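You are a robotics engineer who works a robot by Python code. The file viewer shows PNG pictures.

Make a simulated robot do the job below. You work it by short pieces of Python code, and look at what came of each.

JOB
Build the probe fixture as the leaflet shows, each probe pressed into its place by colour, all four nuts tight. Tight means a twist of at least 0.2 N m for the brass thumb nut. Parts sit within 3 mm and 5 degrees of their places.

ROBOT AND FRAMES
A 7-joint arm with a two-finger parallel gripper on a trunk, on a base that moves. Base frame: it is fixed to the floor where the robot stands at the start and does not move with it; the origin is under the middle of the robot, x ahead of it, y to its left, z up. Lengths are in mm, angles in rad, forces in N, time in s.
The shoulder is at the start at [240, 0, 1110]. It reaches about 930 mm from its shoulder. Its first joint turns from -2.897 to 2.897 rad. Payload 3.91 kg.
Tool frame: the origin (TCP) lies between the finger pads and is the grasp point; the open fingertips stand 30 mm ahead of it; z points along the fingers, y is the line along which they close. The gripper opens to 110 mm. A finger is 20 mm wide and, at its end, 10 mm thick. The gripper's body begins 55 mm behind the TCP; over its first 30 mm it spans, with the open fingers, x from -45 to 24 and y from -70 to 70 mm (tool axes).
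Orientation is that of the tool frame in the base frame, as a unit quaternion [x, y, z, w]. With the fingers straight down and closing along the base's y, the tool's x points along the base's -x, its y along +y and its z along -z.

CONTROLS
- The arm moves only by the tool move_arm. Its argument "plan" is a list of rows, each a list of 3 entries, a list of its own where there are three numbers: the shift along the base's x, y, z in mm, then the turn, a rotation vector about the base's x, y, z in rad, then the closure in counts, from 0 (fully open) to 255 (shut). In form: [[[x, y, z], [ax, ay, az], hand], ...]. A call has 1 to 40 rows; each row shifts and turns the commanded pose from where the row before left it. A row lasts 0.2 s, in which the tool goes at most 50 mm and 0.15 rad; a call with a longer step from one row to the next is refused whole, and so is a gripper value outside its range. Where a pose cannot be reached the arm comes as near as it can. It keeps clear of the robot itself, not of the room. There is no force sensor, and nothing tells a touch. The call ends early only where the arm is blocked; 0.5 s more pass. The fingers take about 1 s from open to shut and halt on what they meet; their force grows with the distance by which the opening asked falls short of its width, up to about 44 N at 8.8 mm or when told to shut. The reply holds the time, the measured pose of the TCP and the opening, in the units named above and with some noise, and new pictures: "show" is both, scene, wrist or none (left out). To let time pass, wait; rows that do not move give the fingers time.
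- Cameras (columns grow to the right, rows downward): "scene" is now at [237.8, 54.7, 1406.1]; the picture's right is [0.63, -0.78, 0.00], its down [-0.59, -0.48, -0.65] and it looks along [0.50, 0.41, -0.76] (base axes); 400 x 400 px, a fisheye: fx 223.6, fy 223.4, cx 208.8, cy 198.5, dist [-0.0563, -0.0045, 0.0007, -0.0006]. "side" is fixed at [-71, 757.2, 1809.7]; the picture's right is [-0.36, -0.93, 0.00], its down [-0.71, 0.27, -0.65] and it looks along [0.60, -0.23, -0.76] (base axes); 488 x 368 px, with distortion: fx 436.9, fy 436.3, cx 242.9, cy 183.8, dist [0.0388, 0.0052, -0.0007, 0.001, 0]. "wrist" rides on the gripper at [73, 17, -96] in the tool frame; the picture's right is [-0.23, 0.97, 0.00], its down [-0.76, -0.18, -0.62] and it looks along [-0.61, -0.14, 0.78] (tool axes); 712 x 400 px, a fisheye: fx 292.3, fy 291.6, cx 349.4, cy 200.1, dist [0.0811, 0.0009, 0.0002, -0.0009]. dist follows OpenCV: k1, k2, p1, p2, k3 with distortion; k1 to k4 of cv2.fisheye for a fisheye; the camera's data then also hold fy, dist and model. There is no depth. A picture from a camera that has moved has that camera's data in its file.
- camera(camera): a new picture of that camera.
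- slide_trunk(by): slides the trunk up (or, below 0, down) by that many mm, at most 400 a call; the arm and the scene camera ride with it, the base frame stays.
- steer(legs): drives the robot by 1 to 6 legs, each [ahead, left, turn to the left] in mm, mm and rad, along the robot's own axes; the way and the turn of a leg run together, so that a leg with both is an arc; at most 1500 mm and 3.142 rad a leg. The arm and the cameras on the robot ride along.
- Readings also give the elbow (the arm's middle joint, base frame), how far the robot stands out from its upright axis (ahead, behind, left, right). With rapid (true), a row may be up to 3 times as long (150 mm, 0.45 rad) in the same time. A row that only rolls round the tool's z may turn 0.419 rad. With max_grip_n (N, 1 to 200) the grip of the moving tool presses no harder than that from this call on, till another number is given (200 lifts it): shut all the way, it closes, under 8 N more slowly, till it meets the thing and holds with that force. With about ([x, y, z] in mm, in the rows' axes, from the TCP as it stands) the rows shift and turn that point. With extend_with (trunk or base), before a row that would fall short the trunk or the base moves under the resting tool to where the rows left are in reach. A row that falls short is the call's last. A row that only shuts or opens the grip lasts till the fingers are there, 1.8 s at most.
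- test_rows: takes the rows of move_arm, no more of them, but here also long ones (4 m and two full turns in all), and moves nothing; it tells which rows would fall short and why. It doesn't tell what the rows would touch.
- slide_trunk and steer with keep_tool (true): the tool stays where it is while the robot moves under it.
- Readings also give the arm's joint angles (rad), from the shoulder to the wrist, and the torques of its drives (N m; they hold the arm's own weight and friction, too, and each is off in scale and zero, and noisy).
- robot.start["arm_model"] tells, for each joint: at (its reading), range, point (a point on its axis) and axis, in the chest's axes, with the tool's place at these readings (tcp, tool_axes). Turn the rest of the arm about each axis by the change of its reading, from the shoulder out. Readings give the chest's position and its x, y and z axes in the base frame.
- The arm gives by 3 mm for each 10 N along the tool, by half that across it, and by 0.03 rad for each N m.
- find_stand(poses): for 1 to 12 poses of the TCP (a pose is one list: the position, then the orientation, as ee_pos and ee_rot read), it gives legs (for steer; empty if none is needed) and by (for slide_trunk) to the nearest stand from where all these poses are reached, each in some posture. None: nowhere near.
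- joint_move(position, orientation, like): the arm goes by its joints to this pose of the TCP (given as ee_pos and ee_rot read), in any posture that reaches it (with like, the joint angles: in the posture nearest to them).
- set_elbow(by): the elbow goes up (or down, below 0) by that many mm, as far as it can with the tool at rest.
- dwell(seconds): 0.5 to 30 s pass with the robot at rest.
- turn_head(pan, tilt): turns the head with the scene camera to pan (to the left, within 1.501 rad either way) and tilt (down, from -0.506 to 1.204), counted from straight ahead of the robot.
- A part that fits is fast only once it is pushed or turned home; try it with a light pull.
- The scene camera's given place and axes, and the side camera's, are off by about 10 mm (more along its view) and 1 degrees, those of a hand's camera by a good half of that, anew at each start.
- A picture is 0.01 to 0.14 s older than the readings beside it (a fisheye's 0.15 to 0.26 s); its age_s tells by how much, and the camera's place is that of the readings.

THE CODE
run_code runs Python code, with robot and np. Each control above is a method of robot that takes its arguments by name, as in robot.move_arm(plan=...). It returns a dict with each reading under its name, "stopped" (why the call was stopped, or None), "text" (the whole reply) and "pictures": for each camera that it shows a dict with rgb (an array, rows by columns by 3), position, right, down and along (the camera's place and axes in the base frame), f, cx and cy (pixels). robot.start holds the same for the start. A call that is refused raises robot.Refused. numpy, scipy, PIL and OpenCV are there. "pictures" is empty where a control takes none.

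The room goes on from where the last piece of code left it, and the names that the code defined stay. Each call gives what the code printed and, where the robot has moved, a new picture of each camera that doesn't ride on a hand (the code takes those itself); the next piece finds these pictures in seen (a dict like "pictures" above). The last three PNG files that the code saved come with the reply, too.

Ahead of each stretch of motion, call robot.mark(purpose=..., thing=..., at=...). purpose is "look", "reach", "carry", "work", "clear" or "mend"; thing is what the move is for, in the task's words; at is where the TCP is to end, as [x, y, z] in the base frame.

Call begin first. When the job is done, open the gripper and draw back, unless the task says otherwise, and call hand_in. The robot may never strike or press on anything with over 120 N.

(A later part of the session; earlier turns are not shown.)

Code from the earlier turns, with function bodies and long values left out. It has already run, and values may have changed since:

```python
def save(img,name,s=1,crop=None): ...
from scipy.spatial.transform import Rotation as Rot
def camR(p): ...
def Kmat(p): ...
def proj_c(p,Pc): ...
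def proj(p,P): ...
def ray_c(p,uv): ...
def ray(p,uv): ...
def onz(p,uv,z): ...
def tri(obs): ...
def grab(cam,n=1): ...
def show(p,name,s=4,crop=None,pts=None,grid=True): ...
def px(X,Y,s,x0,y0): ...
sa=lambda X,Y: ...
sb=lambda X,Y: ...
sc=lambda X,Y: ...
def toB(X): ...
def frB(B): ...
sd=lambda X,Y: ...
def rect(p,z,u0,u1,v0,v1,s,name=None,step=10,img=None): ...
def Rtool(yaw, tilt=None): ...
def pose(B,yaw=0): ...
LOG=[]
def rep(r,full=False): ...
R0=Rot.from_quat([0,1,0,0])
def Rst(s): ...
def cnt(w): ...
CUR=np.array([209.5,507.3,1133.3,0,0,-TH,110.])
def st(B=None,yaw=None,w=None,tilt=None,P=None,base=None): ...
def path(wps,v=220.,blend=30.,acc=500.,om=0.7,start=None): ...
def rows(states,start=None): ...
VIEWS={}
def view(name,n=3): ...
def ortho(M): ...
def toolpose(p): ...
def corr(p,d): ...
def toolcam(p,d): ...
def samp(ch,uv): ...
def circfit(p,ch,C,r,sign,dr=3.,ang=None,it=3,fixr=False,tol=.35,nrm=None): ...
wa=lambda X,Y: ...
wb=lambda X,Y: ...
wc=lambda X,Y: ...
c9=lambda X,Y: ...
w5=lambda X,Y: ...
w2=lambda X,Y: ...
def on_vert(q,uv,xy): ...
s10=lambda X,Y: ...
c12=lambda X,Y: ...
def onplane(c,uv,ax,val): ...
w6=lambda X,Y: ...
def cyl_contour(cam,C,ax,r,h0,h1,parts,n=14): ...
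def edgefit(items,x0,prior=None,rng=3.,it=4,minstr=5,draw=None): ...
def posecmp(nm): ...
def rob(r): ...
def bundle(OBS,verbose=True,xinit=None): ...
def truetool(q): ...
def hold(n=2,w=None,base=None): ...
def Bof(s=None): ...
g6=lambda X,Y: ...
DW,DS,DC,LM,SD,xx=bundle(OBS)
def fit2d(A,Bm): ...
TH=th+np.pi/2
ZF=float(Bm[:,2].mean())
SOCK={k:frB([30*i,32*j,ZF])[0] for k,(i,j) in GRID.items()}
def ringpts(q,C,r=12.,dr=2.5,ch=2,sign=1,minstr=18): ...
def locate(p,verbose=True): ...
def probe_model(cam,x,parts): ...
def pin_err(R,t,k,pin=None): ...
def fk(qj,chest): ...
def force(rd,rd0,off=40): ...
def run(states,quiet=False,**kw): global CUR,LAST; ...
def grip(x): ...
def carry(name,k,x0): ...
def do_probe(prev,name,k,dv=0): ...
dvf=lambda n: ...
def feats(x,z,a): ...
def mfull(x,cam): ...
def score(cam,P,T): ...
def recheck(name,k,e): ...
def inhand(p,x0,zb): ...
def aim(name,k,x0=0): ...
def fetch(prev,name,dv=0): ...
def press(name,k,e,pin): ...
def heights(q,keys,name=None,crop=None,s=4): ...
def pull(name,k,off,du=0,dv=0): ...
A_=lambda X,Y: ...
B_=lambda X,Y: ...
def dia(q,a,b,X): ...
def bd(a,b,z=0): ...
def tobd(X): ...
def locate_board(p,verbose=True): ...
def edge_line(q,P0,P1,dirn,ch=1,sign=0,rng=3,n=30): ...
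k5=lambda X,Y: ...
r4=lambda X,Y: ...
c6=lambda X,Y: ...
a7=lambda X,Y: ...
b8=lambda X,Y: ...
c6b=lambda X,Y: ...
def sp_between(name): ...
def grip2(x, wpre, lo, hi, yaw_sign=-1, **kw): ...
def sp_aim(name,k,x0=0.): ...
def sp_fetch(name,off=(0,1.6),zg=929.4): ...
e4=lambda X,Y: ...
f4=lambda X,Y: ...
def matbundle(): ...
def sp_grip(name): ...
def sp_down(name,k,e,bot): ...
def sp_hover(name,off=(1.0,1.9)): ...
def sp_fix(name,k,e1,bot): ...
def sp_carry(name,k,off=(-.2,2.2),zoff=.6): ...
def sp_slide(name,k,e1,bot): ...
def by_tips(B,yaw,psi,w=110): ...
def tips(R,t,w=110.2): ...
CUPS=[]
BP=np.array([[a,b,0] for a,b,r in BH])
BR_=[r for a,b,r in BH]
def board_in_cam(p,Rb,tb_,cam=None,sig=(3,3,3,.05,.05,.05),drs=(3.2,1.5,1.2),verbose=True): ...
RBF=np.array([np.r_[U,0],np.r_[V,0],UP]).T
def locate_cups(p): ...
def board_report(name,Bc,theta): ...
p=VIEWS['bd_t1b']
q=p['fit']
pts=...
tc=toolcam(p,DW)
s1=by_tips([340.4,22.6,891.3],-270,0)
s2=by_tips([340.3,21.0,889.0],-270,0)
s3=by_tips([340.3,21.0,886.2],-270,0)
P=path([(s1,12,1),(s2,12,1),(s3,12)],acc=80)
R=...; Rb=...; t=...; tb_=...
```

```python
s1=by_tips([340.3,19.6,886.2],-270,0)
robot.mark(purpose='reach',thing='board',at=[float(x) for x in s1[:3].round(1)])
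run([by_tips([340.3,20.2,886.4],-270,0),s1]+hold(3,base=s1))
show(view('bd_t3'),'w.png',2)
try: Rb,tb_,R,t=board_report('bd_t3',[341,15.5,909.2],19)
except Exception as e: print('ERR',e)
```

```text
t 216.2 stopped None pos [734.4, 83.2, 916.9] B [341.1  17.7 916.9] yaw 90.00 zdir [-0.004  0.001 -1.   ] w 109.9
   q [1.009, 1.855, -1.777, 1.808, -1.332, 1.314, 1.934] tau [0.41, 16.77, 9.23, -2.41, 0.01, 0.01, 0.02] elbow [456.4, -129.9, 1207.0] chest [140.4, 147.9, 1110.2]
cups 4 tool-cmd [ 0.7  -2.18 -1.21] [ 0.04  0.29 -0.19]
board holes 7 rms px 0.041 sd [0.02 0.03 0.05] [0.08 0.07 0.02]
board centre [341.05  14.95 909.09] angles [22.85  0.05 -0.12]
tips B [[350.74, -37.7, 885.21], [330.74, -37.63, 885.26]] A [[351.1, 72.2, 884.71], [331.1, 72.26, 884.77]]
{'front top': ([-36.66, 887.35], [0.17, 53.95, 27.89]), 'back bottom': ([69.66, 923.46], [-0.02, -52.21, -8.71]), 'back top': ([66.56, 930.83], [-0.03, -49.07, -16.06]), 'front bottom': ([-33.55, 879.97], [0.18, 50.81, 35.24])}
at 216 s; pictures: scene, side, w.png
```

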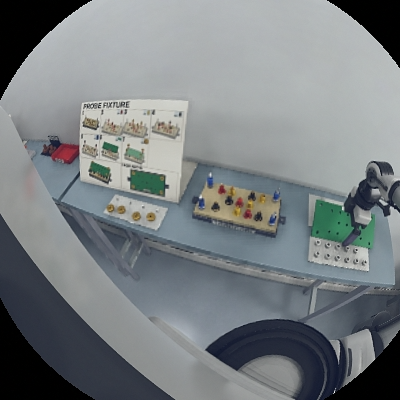

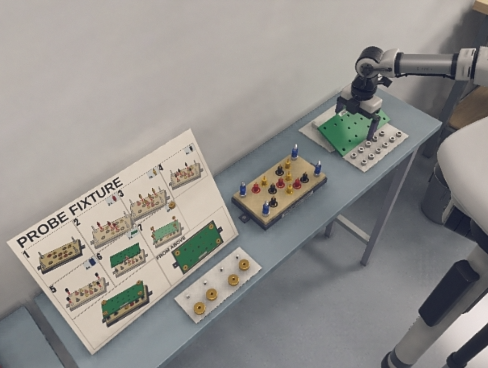

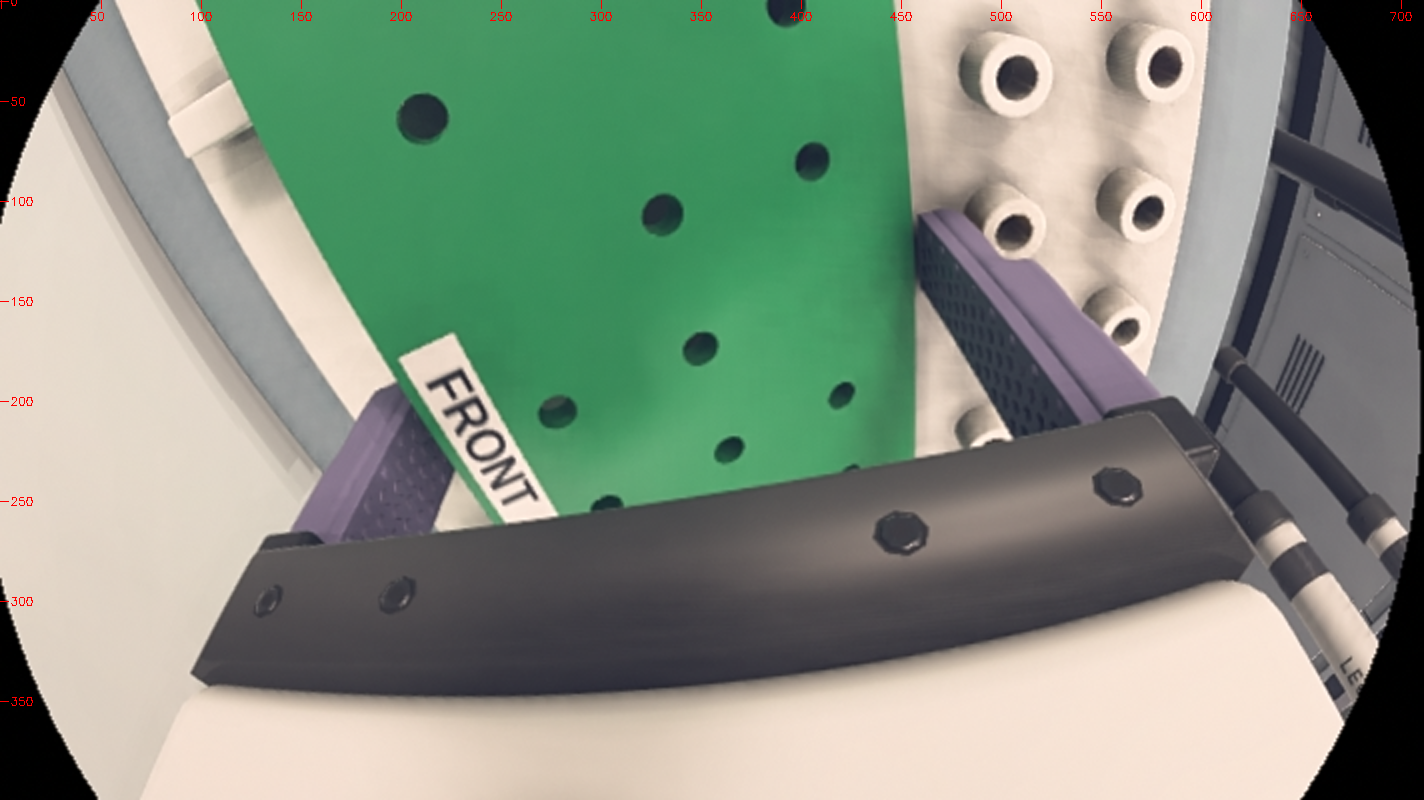

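```python
s1=by_tips([340.3,22.0,886.0],-270,0); s2=by_tips([340.3,24.8,892.8],-270,0)
robot.mark(purpose='work',thing='board',at=[float(x) for x in s2[:3].round(1)])
P=path([(s1,8,0.8),(s2,10)],acc=60); print(len(P))
run(list(P)+hold(2,base=s2))
show(view('bd_t4'),'w.png',2)
try: Rb,tb_,R,t=board_report('bd_t4',[341,20,909.4],17.5)
except Exception as e: print('ERR',e)
```

```text
6
t 217.9 stopped None pos [740.4, 85.4, 922.4] B [341.2  24.1 922.4] yaw 90.00 zdir [-0.006 -0.001 -1.   ] w 109.9
   q [0.997, 1.861, -1.768, 1.791, -1.319, 1.326, 1.929] tau [-0.41, 17.24, 9.43, -2.84, -0.05, -0.44, 0.01] elbow [454.9, -122.7, 1209.0] chest [140.3, 147.9, 1110.3]
cups 4 tool-cmd [ 0.   -2.29 -0.83] [-0.05  0.29 -0.07]
board holes 8 rms px 0.046 sd [0.02 0.03 0.05] [0.08 0.07 0.03]
board centre [340.84  20.94 910.46] angles [16.88  0.08 -0.27]
tips B [[350.21, -32.6, 892.24], [330.21, -32.57, 892.26]] A [[350.34, 77.3, 891.68], [330.34, 77.32, 891.7]]
{'front top': ([-32.65, 894.2], [0.36, 55.02, 28.04]), 'back bottom': ([76.85, 919.07], [0.74, -54.35, 2.62]), 'back top': ([74.52, 926.72], [0.74, -51.99, -5.02]), 'front bottom': ([-30.33, 886.55], [0.36, 52.66, 35.69])}
at 218 s; pictures: scene, side, w.png
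```

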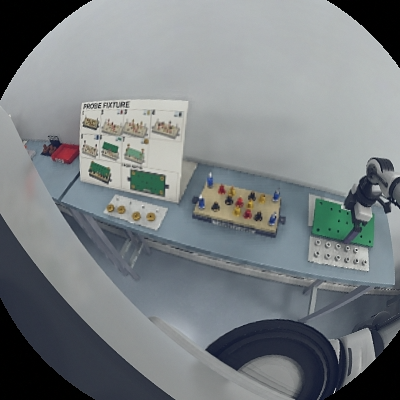

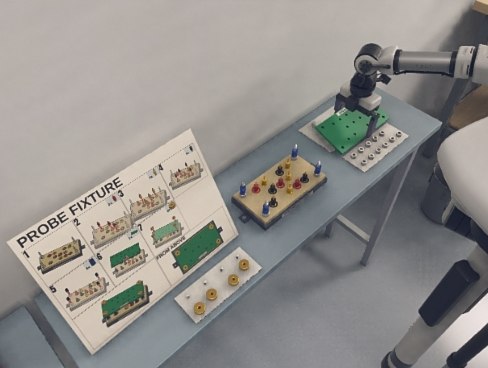

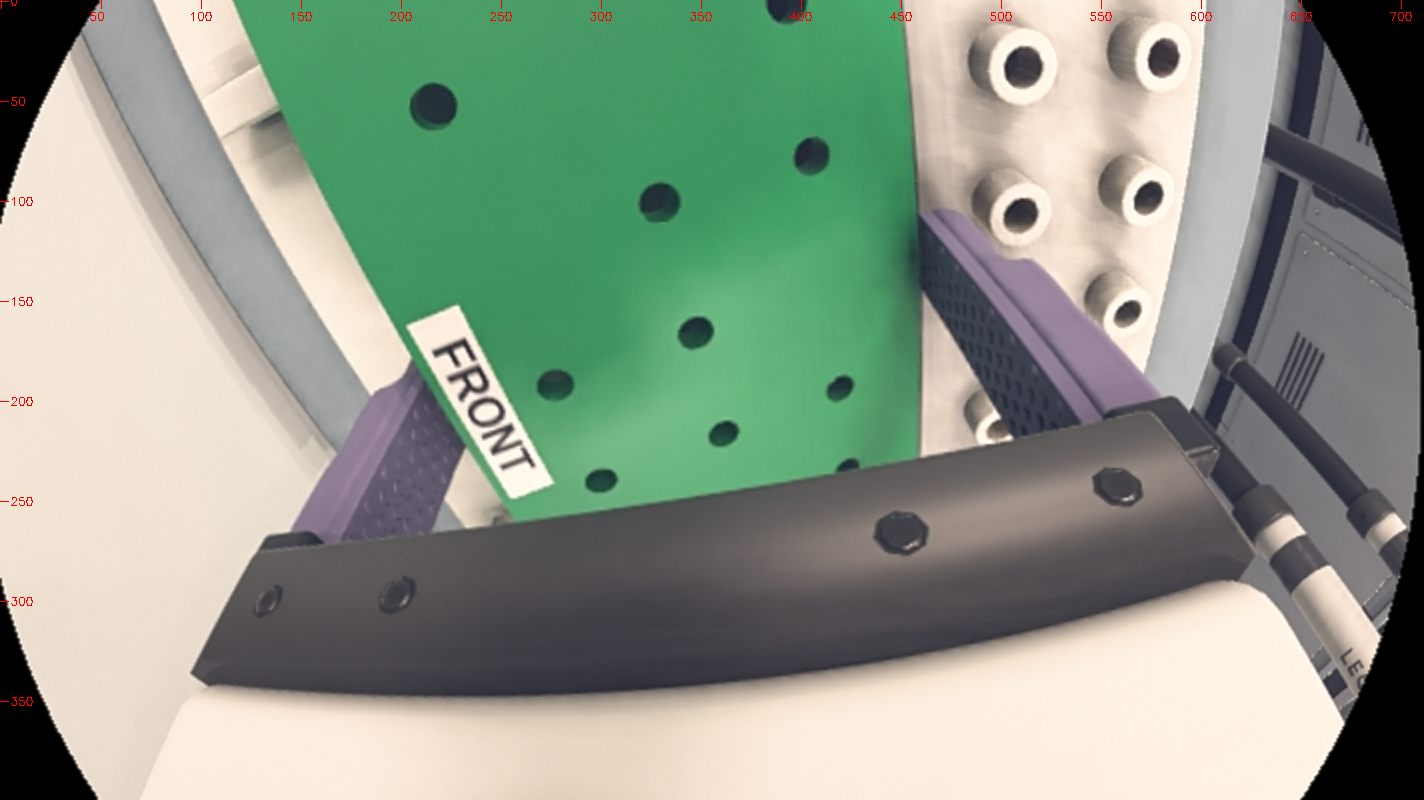

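```python
s1=by_tips([340.5,23.6,892.2],-270,0); s2=by_tips([340.6,23.2,886.6],-270,0)
robot.mark(purpose='reach',thing='board',at=[float(x) for x in s2[:3].round(1)])
P=path([(s1,8,0.8),(s2,10)],acc=60); print(len(P))
run(list(P)+hold(2,base=s2))
show(view('bd_t5'),'w.png',2)
try: Rb,tb_,R,t=board_report('bd_t5',[341,20.5,910.3],16)
except Exception as e: print('ERR',e)
```

```text
5
t 219.4 stopped None pos [739.2, 84.9, 915.8] B [341.3  22.8 915.8] yaw 90.00 zdir [-0.004  0.001 -1.   ] w 109.9
   q [0.998, 1.854, -1.777, 1.796, -1.328, 1.316, 1.932] tau [0.09, 16.88, 9.06, -2.48, -0.02, -0.03, -0.01] elbow [456.8, -127.2, 1203.4] chest [140.4, 147.9, 1110.3]
cups 4 tool-cmd [ 0.02 -2.07 -0.72] [-0.02  0.28 -0.13]
board holes 8 rms px 0.04 sd [0.02 0.03 0.04] [0.08 0.07 0.02]
board centre [340.96  19.4  909.92] angles [17.62  0.08 -0.26]
tips B [[350.45, -33.98, 886.12], [330.45, -33.93, 886.15]] A [[350.69, 75.92, 885.61], [330.69, 75.96, 885.64]]
{'front top': ([-33.97, 892.97], [0.23, 54.99, 23.17]), 'back bottom': ([75.2, 919.24], [0.47, -54.05, -3.61]), 'back top': ([72.78, 926.86], [0.47, -51.59, -11.22]), 'front bottom': ([-31.55, 885.34], [0.23, 52.54, 30.78])}
at 219 s; pictures: scene, side, w.png
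```

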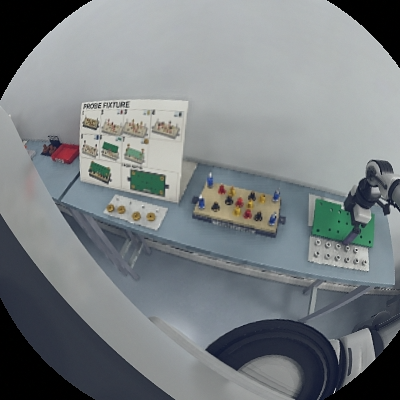

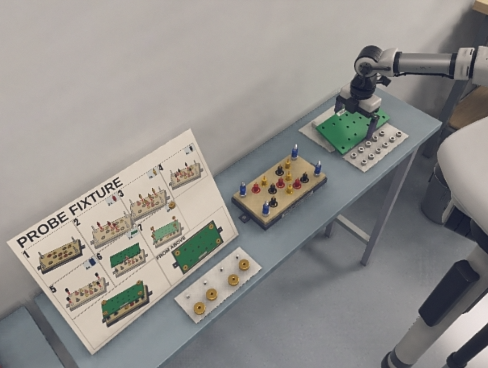

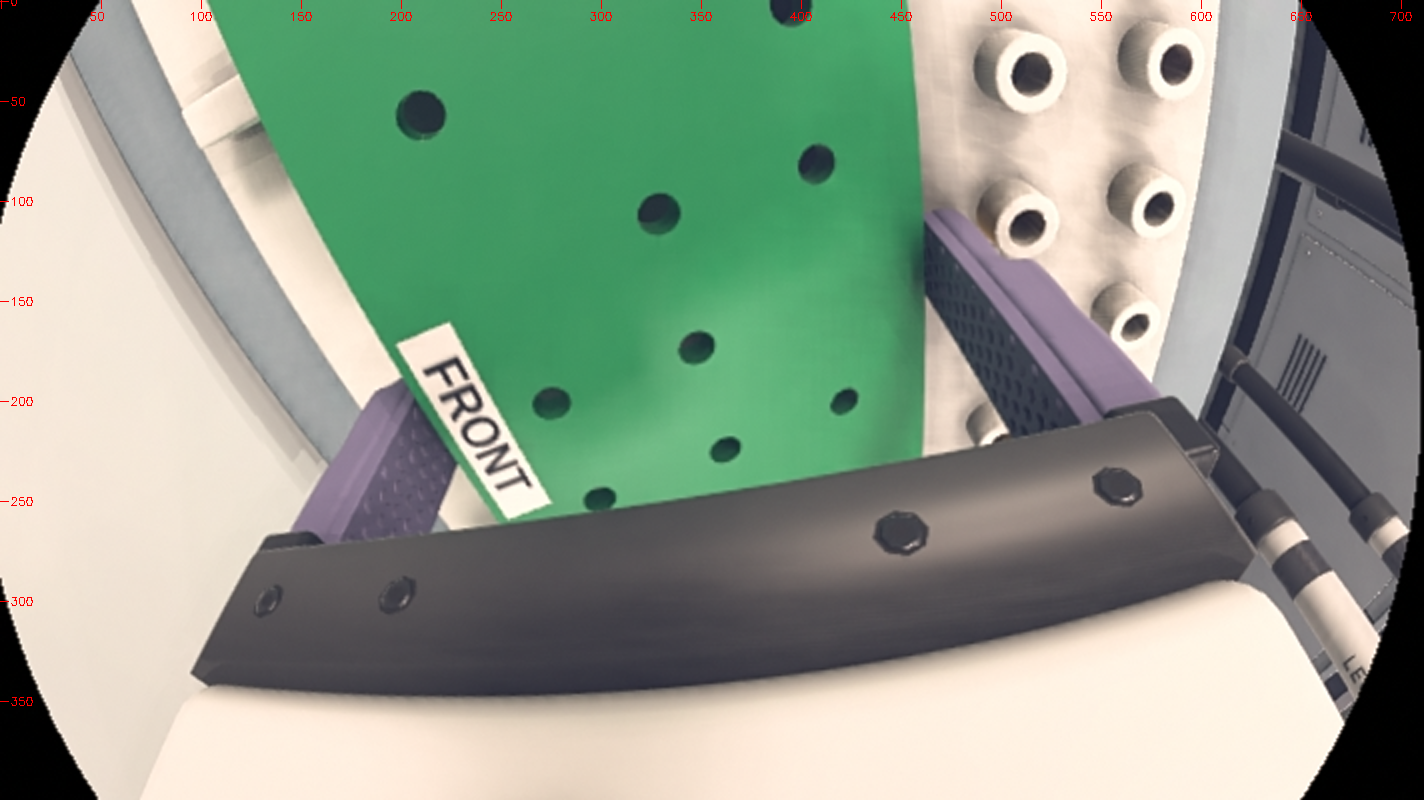

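```python
robot.mark(purpose='reach',thing='board',at=[float(x) for x in CUR[:3].round(1)])
run([st(w=97)]*2,max_grip_n=30)
def inhand(name,R0_=None,t0_=None):
    global RBH,TBH
    p=view(name); Rb_,t_=board_in_cam(p,RBH if R0_ is None else R0_,TBH if t0_ is None else t0_,sig=(3,3,3,.08,.08,.08)); RBH,TBH=Rb_,t_
    cs={'B corner':[0,-56,0],'A corner':[0,56,-8]}
    print(name,'t',LOG[-1]['clock'],'w',LOG[-1]['gripper_width'],'centre',t_.round(2),'angles',np.degrees(Rot.from_matrix(np.diag([1,-1,-1])@Rb_).as_rotvec()).round(2),{k:(t_+Rb_@np.array(c)).round(2).tolist() for k,c in cs.items()})
    return p
RBH=R.T@Rb; TBH=R.T@(tb_-t)
p=inhand('bd_g0'); show(p,'w.png',2)
```

```text
t 220.4 stopped None pos [739.0, 84.8, 915.9] B [341.3  22.5 915.9] yaw 90.00 zdir [-0.006 -0.001 -1.   ] w 109.4
   q [0.998, 1.855, -1.777, 1.796, -1.328, 1.318, 1.932] tau [-0.03, 17.32, 9.01, -2.46, -0.04, -0.03, 0.05] elbow [456.8, -127.2, 1203.4] chest [140.4, 147.9, 1110.3]
board holes 8 rms px 0.051 sd [0.03 0.02 0.04] [0.08 0.07 0.03]
bd_g0 t 220.4 w 109.4 centre [0.36 1.19 6.09] angles [16.43 -0.01 -0.1 ] {'B corner': [0.26, 54.9, 21.93], 'A corner': [0.46, -54.79, -2.07]}
at 220 s; pictures: scene, side, w.png
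```

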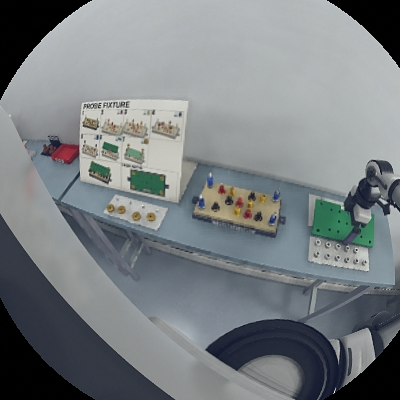

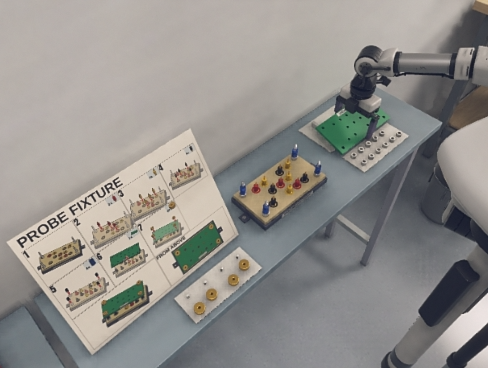

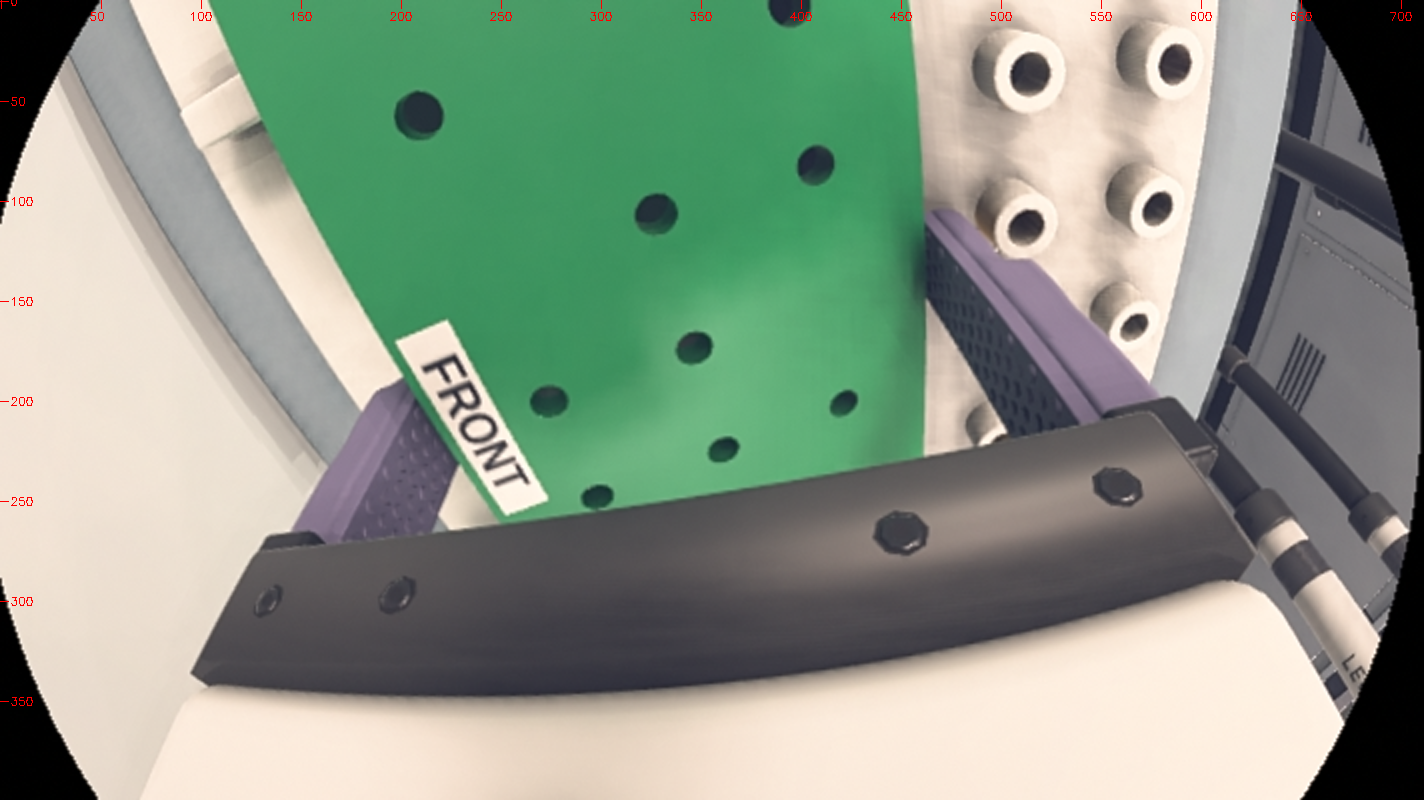

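```python
print({k:toB(v)[0].round(1).tolist() for k,v in SOCK.items()})
print((np.array(BP)[:,:2]*-1).round(1).tolist(), np.round(BR_,2))
def by_board(Bc,yaw=0,rx=0,ry=0):
    """state that puts the board's top centre at Bc (bench), label to the front"""
    Rw=RBF@Rot.from_rotvec(np.radians([rx,ry,0])).as_matrix()@Rot.from_rotvec([0,0,np.pi+np.radians(yaw)]).as_matrix()
    Rt=Rw@RBH.T; z=Rt[:,2]; ax=np.cross([0,0,-1.],z); tilt=ax/np.linalg.norm(ax)*np.arccos(-z[2])
    Rz=(Rot.from_rotvec(tilt).inv()*Rot.from_matrix(Rt)*R0.inv()).as_rotvec()[2]-TH
    s=CUR.copy(); s[3:5]=tilt[:2]; s[5]=(Rz+np.pi/2+np.pi)%(2*np.pi)-np.pi-np.pi/2; s[:3]=frB(Bc)[0]-Rt@TBH
    return s
def cloud(s):
    R=Rst(s).as_matrix()
    bd=np.array([[x,y,-8] for x in np.linspace(-116,116,13) for y in np.linspace(-56,56,7)])@RBH.T+TBH
    ft=np.array([[x,y,30] for x in(-10,10) for y in(-66,-55,55,66)])
    return toB(np.vstack([bd,ft])@R.T+s[:3])
b=Bof()
L1=st(B=b+[0,1,55])
F=by_board([0,2,984])
M1=st(B=[330,18,1040],yaw=-255); 
M2=st(B=[25,-3,1035],yaw=-92,tilt=F[3:5]*0.95)
print(F,Bof(F),np.degrees(F[5]))
P=path([(M1,150,50),(M2,170,35),(F,80)],acc=250,om=0.7,start=L1); print(len(P))
for s in P:
    c=cloud(s); m=(np.abs(c[:,0])<125)&(np.abs(c[:,1])<70)
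    print(Bof(s).round(0),round(np.degrees(s[5])),'zmin',c[:,2].min().round(0),'over fixture',c[m,2].min().round(0) if m.any() else None,'vmax',c[:,1].max().round(0),'umin',c[:,0].min().round(0))
print(robot.test_rows(plan=rows([L1]+list(P)+[by_board([0,2,954])]))['text'])
```

```text
{'R1': [-60.0, 32.0, 910.1], 'Y1': [-30.0, 32.0, 910.1], 'K1': [30.0, 32.0, 910.1], 'Y2': [60.0, 32.0, 910.1], 'K2': [-30.0, -0.0, 910.1], 'R2': [0.0, 0.0, 910.1], 'Y3': [30.0, 0.0, 910.1], 'K3': [-60.0, -32.0, 910.1], 'Y4': [-0.0, -32.0, 910.1], 'R3': [30.0, -32.0, 910.1], 'K4': [60.0, -32.0, 910.1]}
[[-60, 32], [-30, 32], [30, 32], [60, 32], [-30, 0], [0, 0], [30, 0], [-60, -32], [0, -32], [30, -32], [60, -32], [-98, -42], [-98, 42], [98, -42], [98, 42]] [3.75 3.75 3.75 3.75 3.75 3.75 3.75 3.75 3.75 3.75 3.75 4.5  4.5  4.5  4.5 ]
[591.71  393.159 989.508   0.106  -0.267  -1.569  97.   ] [  0.361  -0.859 989.508] -89.89761086426064
28
[340.  24. 976.] -269 zmin 946.0 over fixture None vmax 90.0 umin 224.0
[338.  23. 988.] -266 zmin 958.0 over fixture None vmax 89.0 umin 219.0
[ 334.   21. 1008.] -262 zmin 978.0 over fixture None vmax 92.0 umin 212.0
[ 325.   19. 1028.] -254 zmin 997.0 over fixture None vmax 103.0 umin 199.0
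[ 313.   17. 1037.] -246 zmin 1006.0 over fixture None vmax 114.0 umin 185.0
[ 299.   16. 1039.] -239 zmin 1007.0 over fixture None vmax 123.0 umin 172.0
[ 285.   15. 1039.] -231 zmin 1005.0 over fixture None vmax 131.0 umin 160.0
[ 270.   14. 1039.] -223 zmin 1003.0 over fixture None vmax 136.0 umin 151.0
[ 256.   13. 1039.] -215 zmin 1001.0 over fixture None vmax 139.0 umin 144.0
[ 241.   12. 1039.] -207 zmin 999.0 over fixture None vmax 140.0 umin 139.0
[ 226.   11. 1038.] -200 zmin 997.0 over fixture None vmax 138.0 umin 136.0
[ 212.   10. 1038.] -192 zmin 996.0 over fixture None vmax 134.0 umin 134.0
[ 197.    9. 1038.] -184 zmin 994.0 over fixture None vmax 128.0 umin 131.0
[ 183.    8. 1038.] -176 zmin 994.0 over fixture 1006.0 vmax 130.0 umin 116.0
[ 168.    7. 1037.] -168 zmin 993.0 over fixture 1004.0 vmax 134.0 umin 91.0
[ 153.    6. 1037.] -161 zmin 993.0 over fixture 1003.0 vmax 136.0 umin 63.0
[ 139.    5. 1037.] -153 zmin 994.0 over fixture 1001.0 vmax 136.0 umin 37.0
[ 124.    4. 1037.] -145 zmin 996.0 over fixture 999.0 vmax 133.0 umin 13.0
[ 110.    3. 1036.] -137 zmin 997.0 over fixture 997.0 vmax 128.0 umin -9.0
[  95.    2. 1036.] -129 zmin 995.0 over fixture 995.0 vmax 120.0 umin -30.0
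[  80.    1. 1036.] -122 zmin 993.0 over fixture 993.0 vmax 111.0 umin -47.0
[  66.   -0. 1036.] -114 zmin 991.0 over fixture 991.0 vmax 99.0 umin -63.0
[  51.   -1. 1035.] -106 zmin 990.0 over fixture 990.0 vmax 86.0 umin -76.0
[  36.   -2. 1034.] -98 zmin 987.0 over fixture 987.0 vmax 72.0 umin -87.0
[  19.   -2. 1021.] -92 zmin 974.0 over fixture 974.0 vmax 70.0 umin -100.0
[   9.   -2. 1006.] -91 zmin 958.0 over fixture 958.0 vmax 70.0 umin -108.0
[  3.  -1. 994.] -90 zmin 946.0 over fixture 946.0 vmax 71.0 umin -114.0
[  0.  -1. 990.] -90 zmin 942.0 over fixture 942.0 vmax 71.0 umin -116.0
every row is in reach
at 220 s; pictures: scene, side
```

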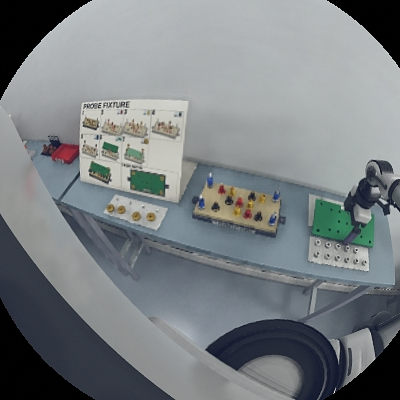

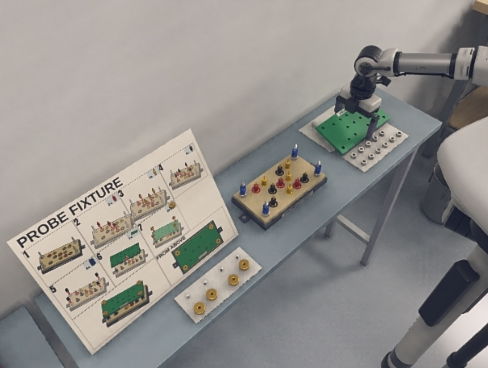

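```python
SREF=grab('side',16); CREF=grab('scene',16)
L1=st(B=Bof()+[0,0,40])
robot.mark(purpose='carry',thing='board',at=[float(x) for x in L1[:3].round(1)])
run(list(path([L1],v=70,acc=200))+hold(1,base=L1))
p=inhand('bd_g1'); show(p,'w.png',2)
```

```text
t 221.9 stopped None pos [739.2, 84.1, 956.9] B [342.   22.5 956.9] yaw 90.00 zdir [-0.006  0.002 -1.   ] w 109.4
   q [1.012, 1.892, -1.705, 1.785, -1.276, 1.381, 1.918] tau [-0.32, 18.26, 10.18, -2.97, 0.11, 0.07, 0.04] elbow [449.8, -125.7, 1221.7] chest [140.6, 147.9, 1110.8]
board holes 6 rms px 0.036 sd [0.03 0.03 0.07] [0.08 0.13 0.03]
bd_g1 t 221.9 w 109.4 centre [0.32 1.14 6.22] angles [16.45  0.21 -0.06] {'B corner': [0.23, 54.85, 22.08], 'A corner': [0.39, -54.83, -1.96]}
at 222 s; pictures: scene, side, w.png
```

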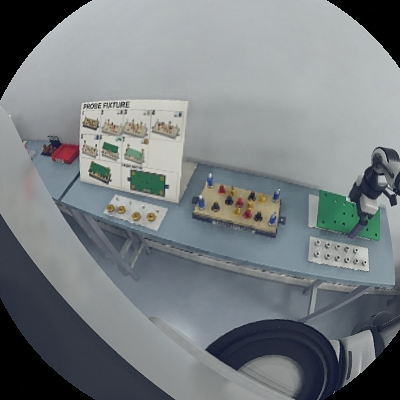

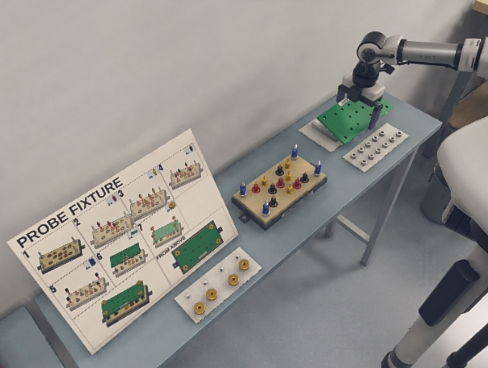

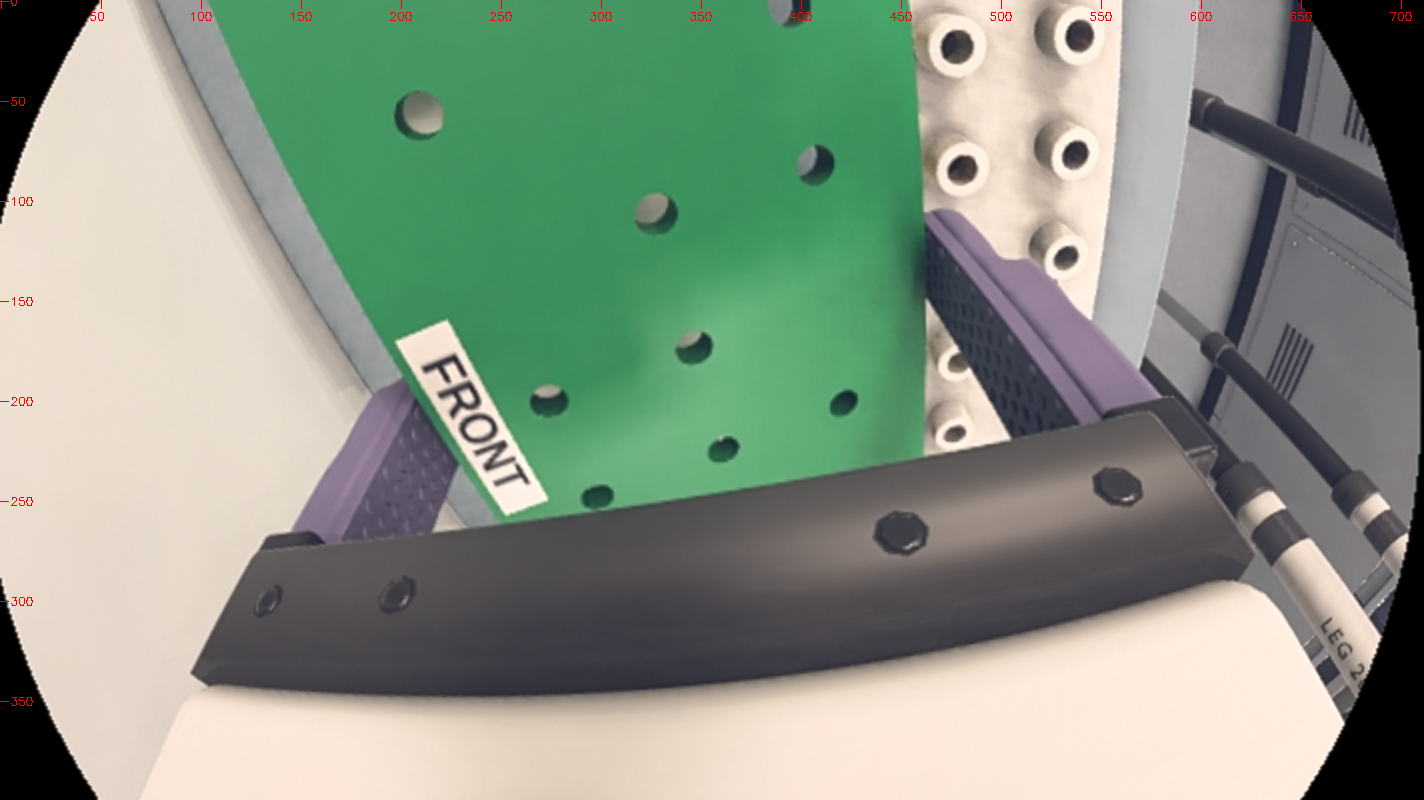

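```python
F=by_board([-0.3,2,984])
M1=st(B=[325,8,1038],yaw=-255); 
M2=st(B=[22,-3,1032],yaw=-92,tilt=F[3:5]*0.95)
P=path([(M1,150,50),(M2,170,35),(F,70)],acc=250,om=0.7); print(len(P),max(cloud(s)[:,1].max() for s in P))
robot.mark(purpose='carry',thing='board',at=[float(x) for x in by_board([0,2,954.1])[:3].round(1)])
run(list(P)+hold(3,base=F))
p=inhand('bd_h1'); show(p,'w.png',2)
S=grab('side',16); C=grab('scene',16)
show(S,'s.png',8,crop=(215,110,345,240)); show(C,'c.png',8,crop=(175,130,305,250))
```

```text
28 132.73348168095478
t 228.2 stopped None pos [590.0, 393.1, 988.6] B [ -0.2  -2.5 988.6] yaw -90.15 zdir [ 0.259  0.109 -0.96 ] w 109.4
   q [0.504, 1.805, -1.461, 2.234, -1.599, 1.45, -0.185] tau [0.1, 13.95, 9.61, -2.92, -0.42, -0.04, 0.01] elbow [562.0, 10.0, 1197.9] chest [139.2, 148.5, 1110.0]
board holes 8 rms px 0.047 sd [0.03 0.02 0.04] [0.08 0.07 0.02]
bd_h1 t 228.2 w 109.4 centre [0.31 1.14 6.08] angles [16.46 -0.02 -0.09] {'B corner': [0.22, 54.85, 21.95], 'A corner': [0.4, -54.83, -2.12]}
at 228 s; pictures: scene, side, w.png, s.png, c.png
```

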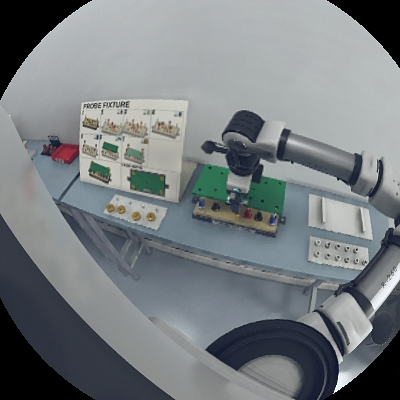

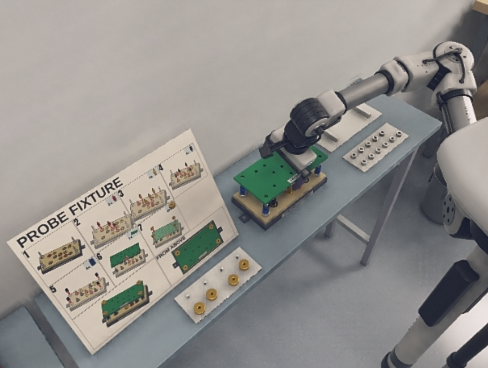

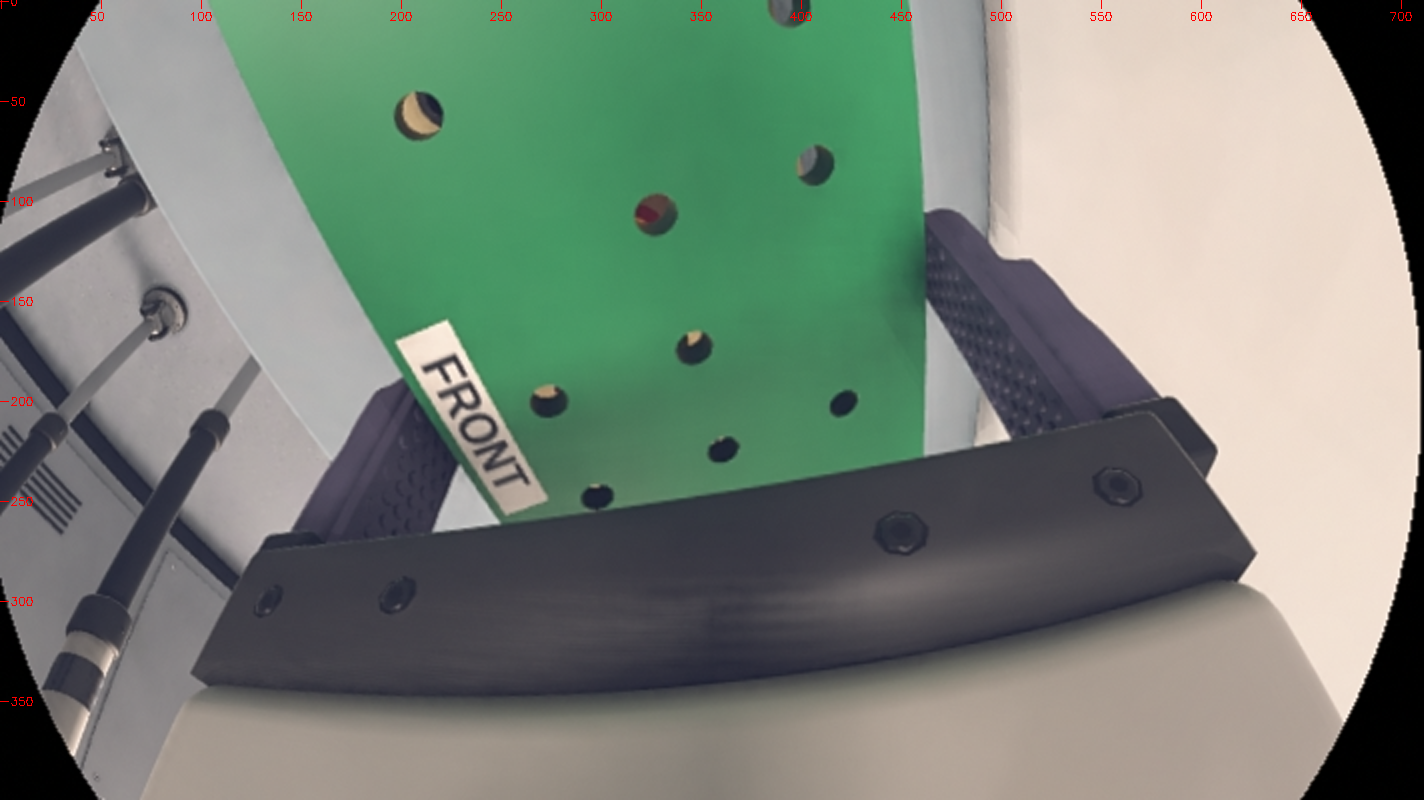

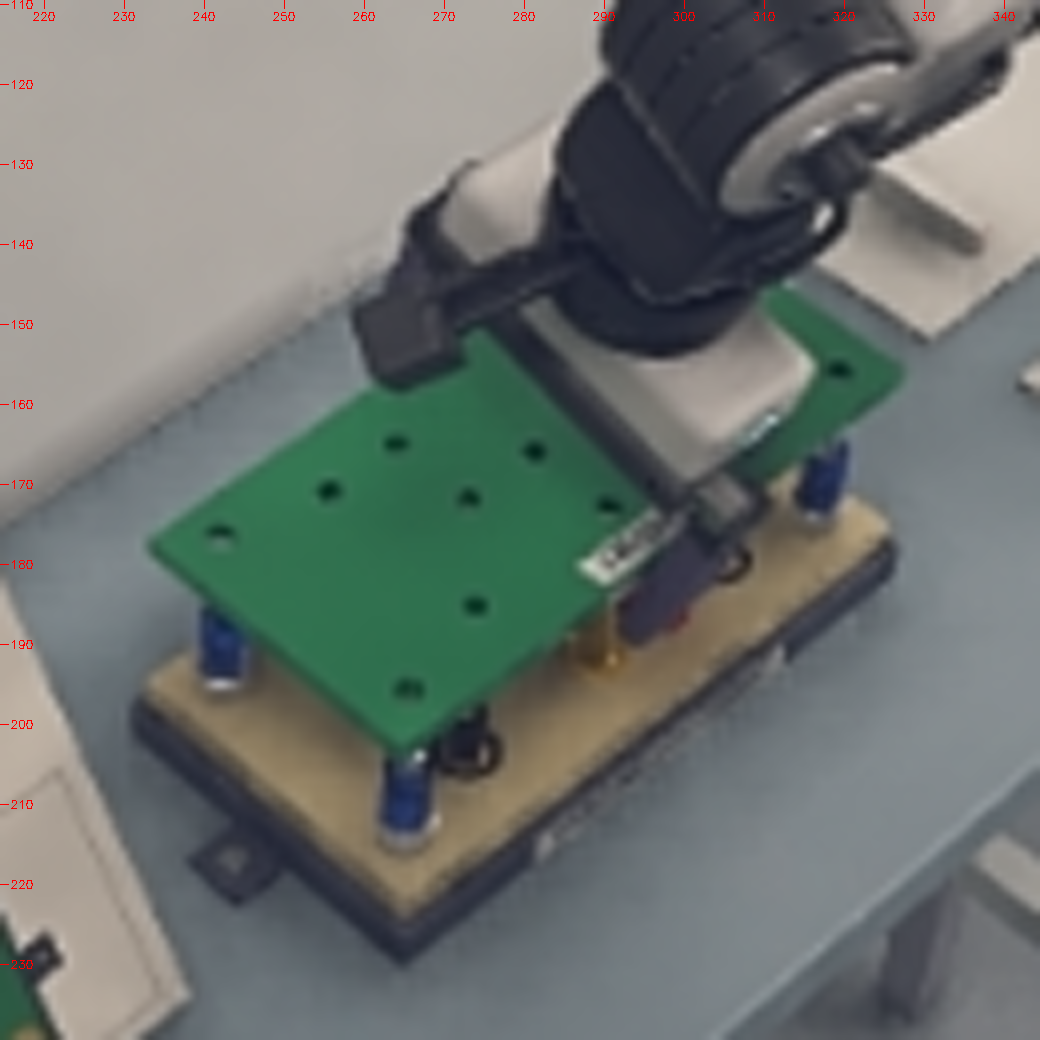

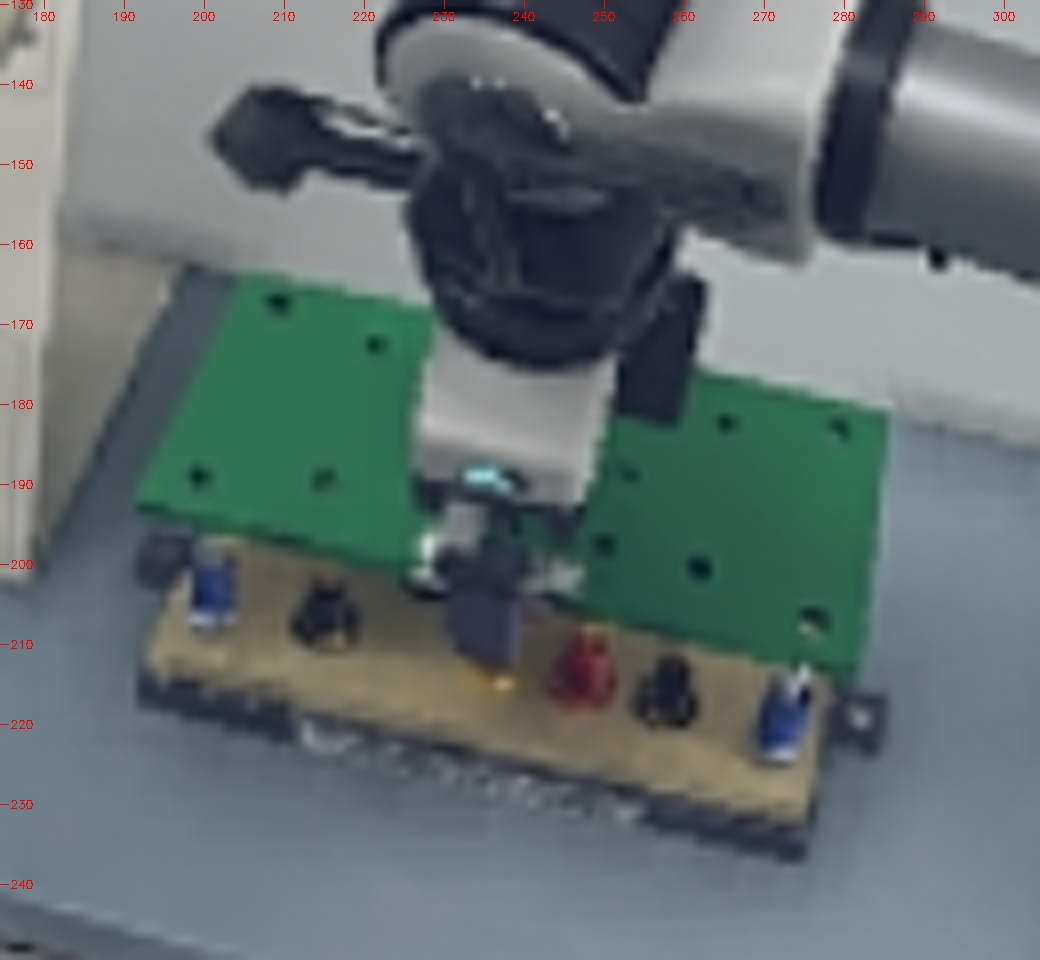

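```python
p=view('bd_h1b',10)
q0=corr({k:v for k,v in p.items() if k!='fit'},DW); R,t=truetool(q0); print('given tool-cmd',(toB(t)-toB(CUR[:3]))[0].round(2))
def cam_from_tool(R,t):
    tc=toolcam(p,DW); q=dict(tc); q['position']=t+R@tc['position']; q['right'],q['down'],q['along']=camR(tc)@R.T; return q
qn=cam_from_tool(Rst(CUR).as_matrix(),frB(Bof()+[0.3,-2,-0.7])[0])
a=np.linspace(0,2*np.pi,72,endpoint=False)
rings=np.vstack([np.c_[Cc[0]+12*np.cos(a),Cc[1]+12*np.sin(a),np.full(len(a),ZF)] for Cc in SOCK.values()])
show(p,'w.png',6,crop=(185,0,430,200),pts=proj(qn,rings))
qs=corr(S,DS); qc=corr(C,DC)
Rw=Rst(CUR).as_matrix(); tw=frB(Bof()+[0.3,-2,-0.7])[0]
H=(np.array(BP)@RBH.T+TBH)@Rw.T+tw
print(toB(H)[-4:].round(2))
show(S,'s.png',8,crop=(215,110,345,240),pts=proj(qs,H)); show(C,'c.png',8,crop=(175,130,305,250),pts=proj(qc,H))
```

```text
given tool-cmd [ 0.7  -1.93 -0.97]
[[-97.98 -42.05 983.84]
 [-97.99  41.95 983.82]
 [ 98.02 -42.03 983.05]
 [ 98.01  41.97 983.03]]
at 228 s; pictures: w.png, s.png, c.png
```

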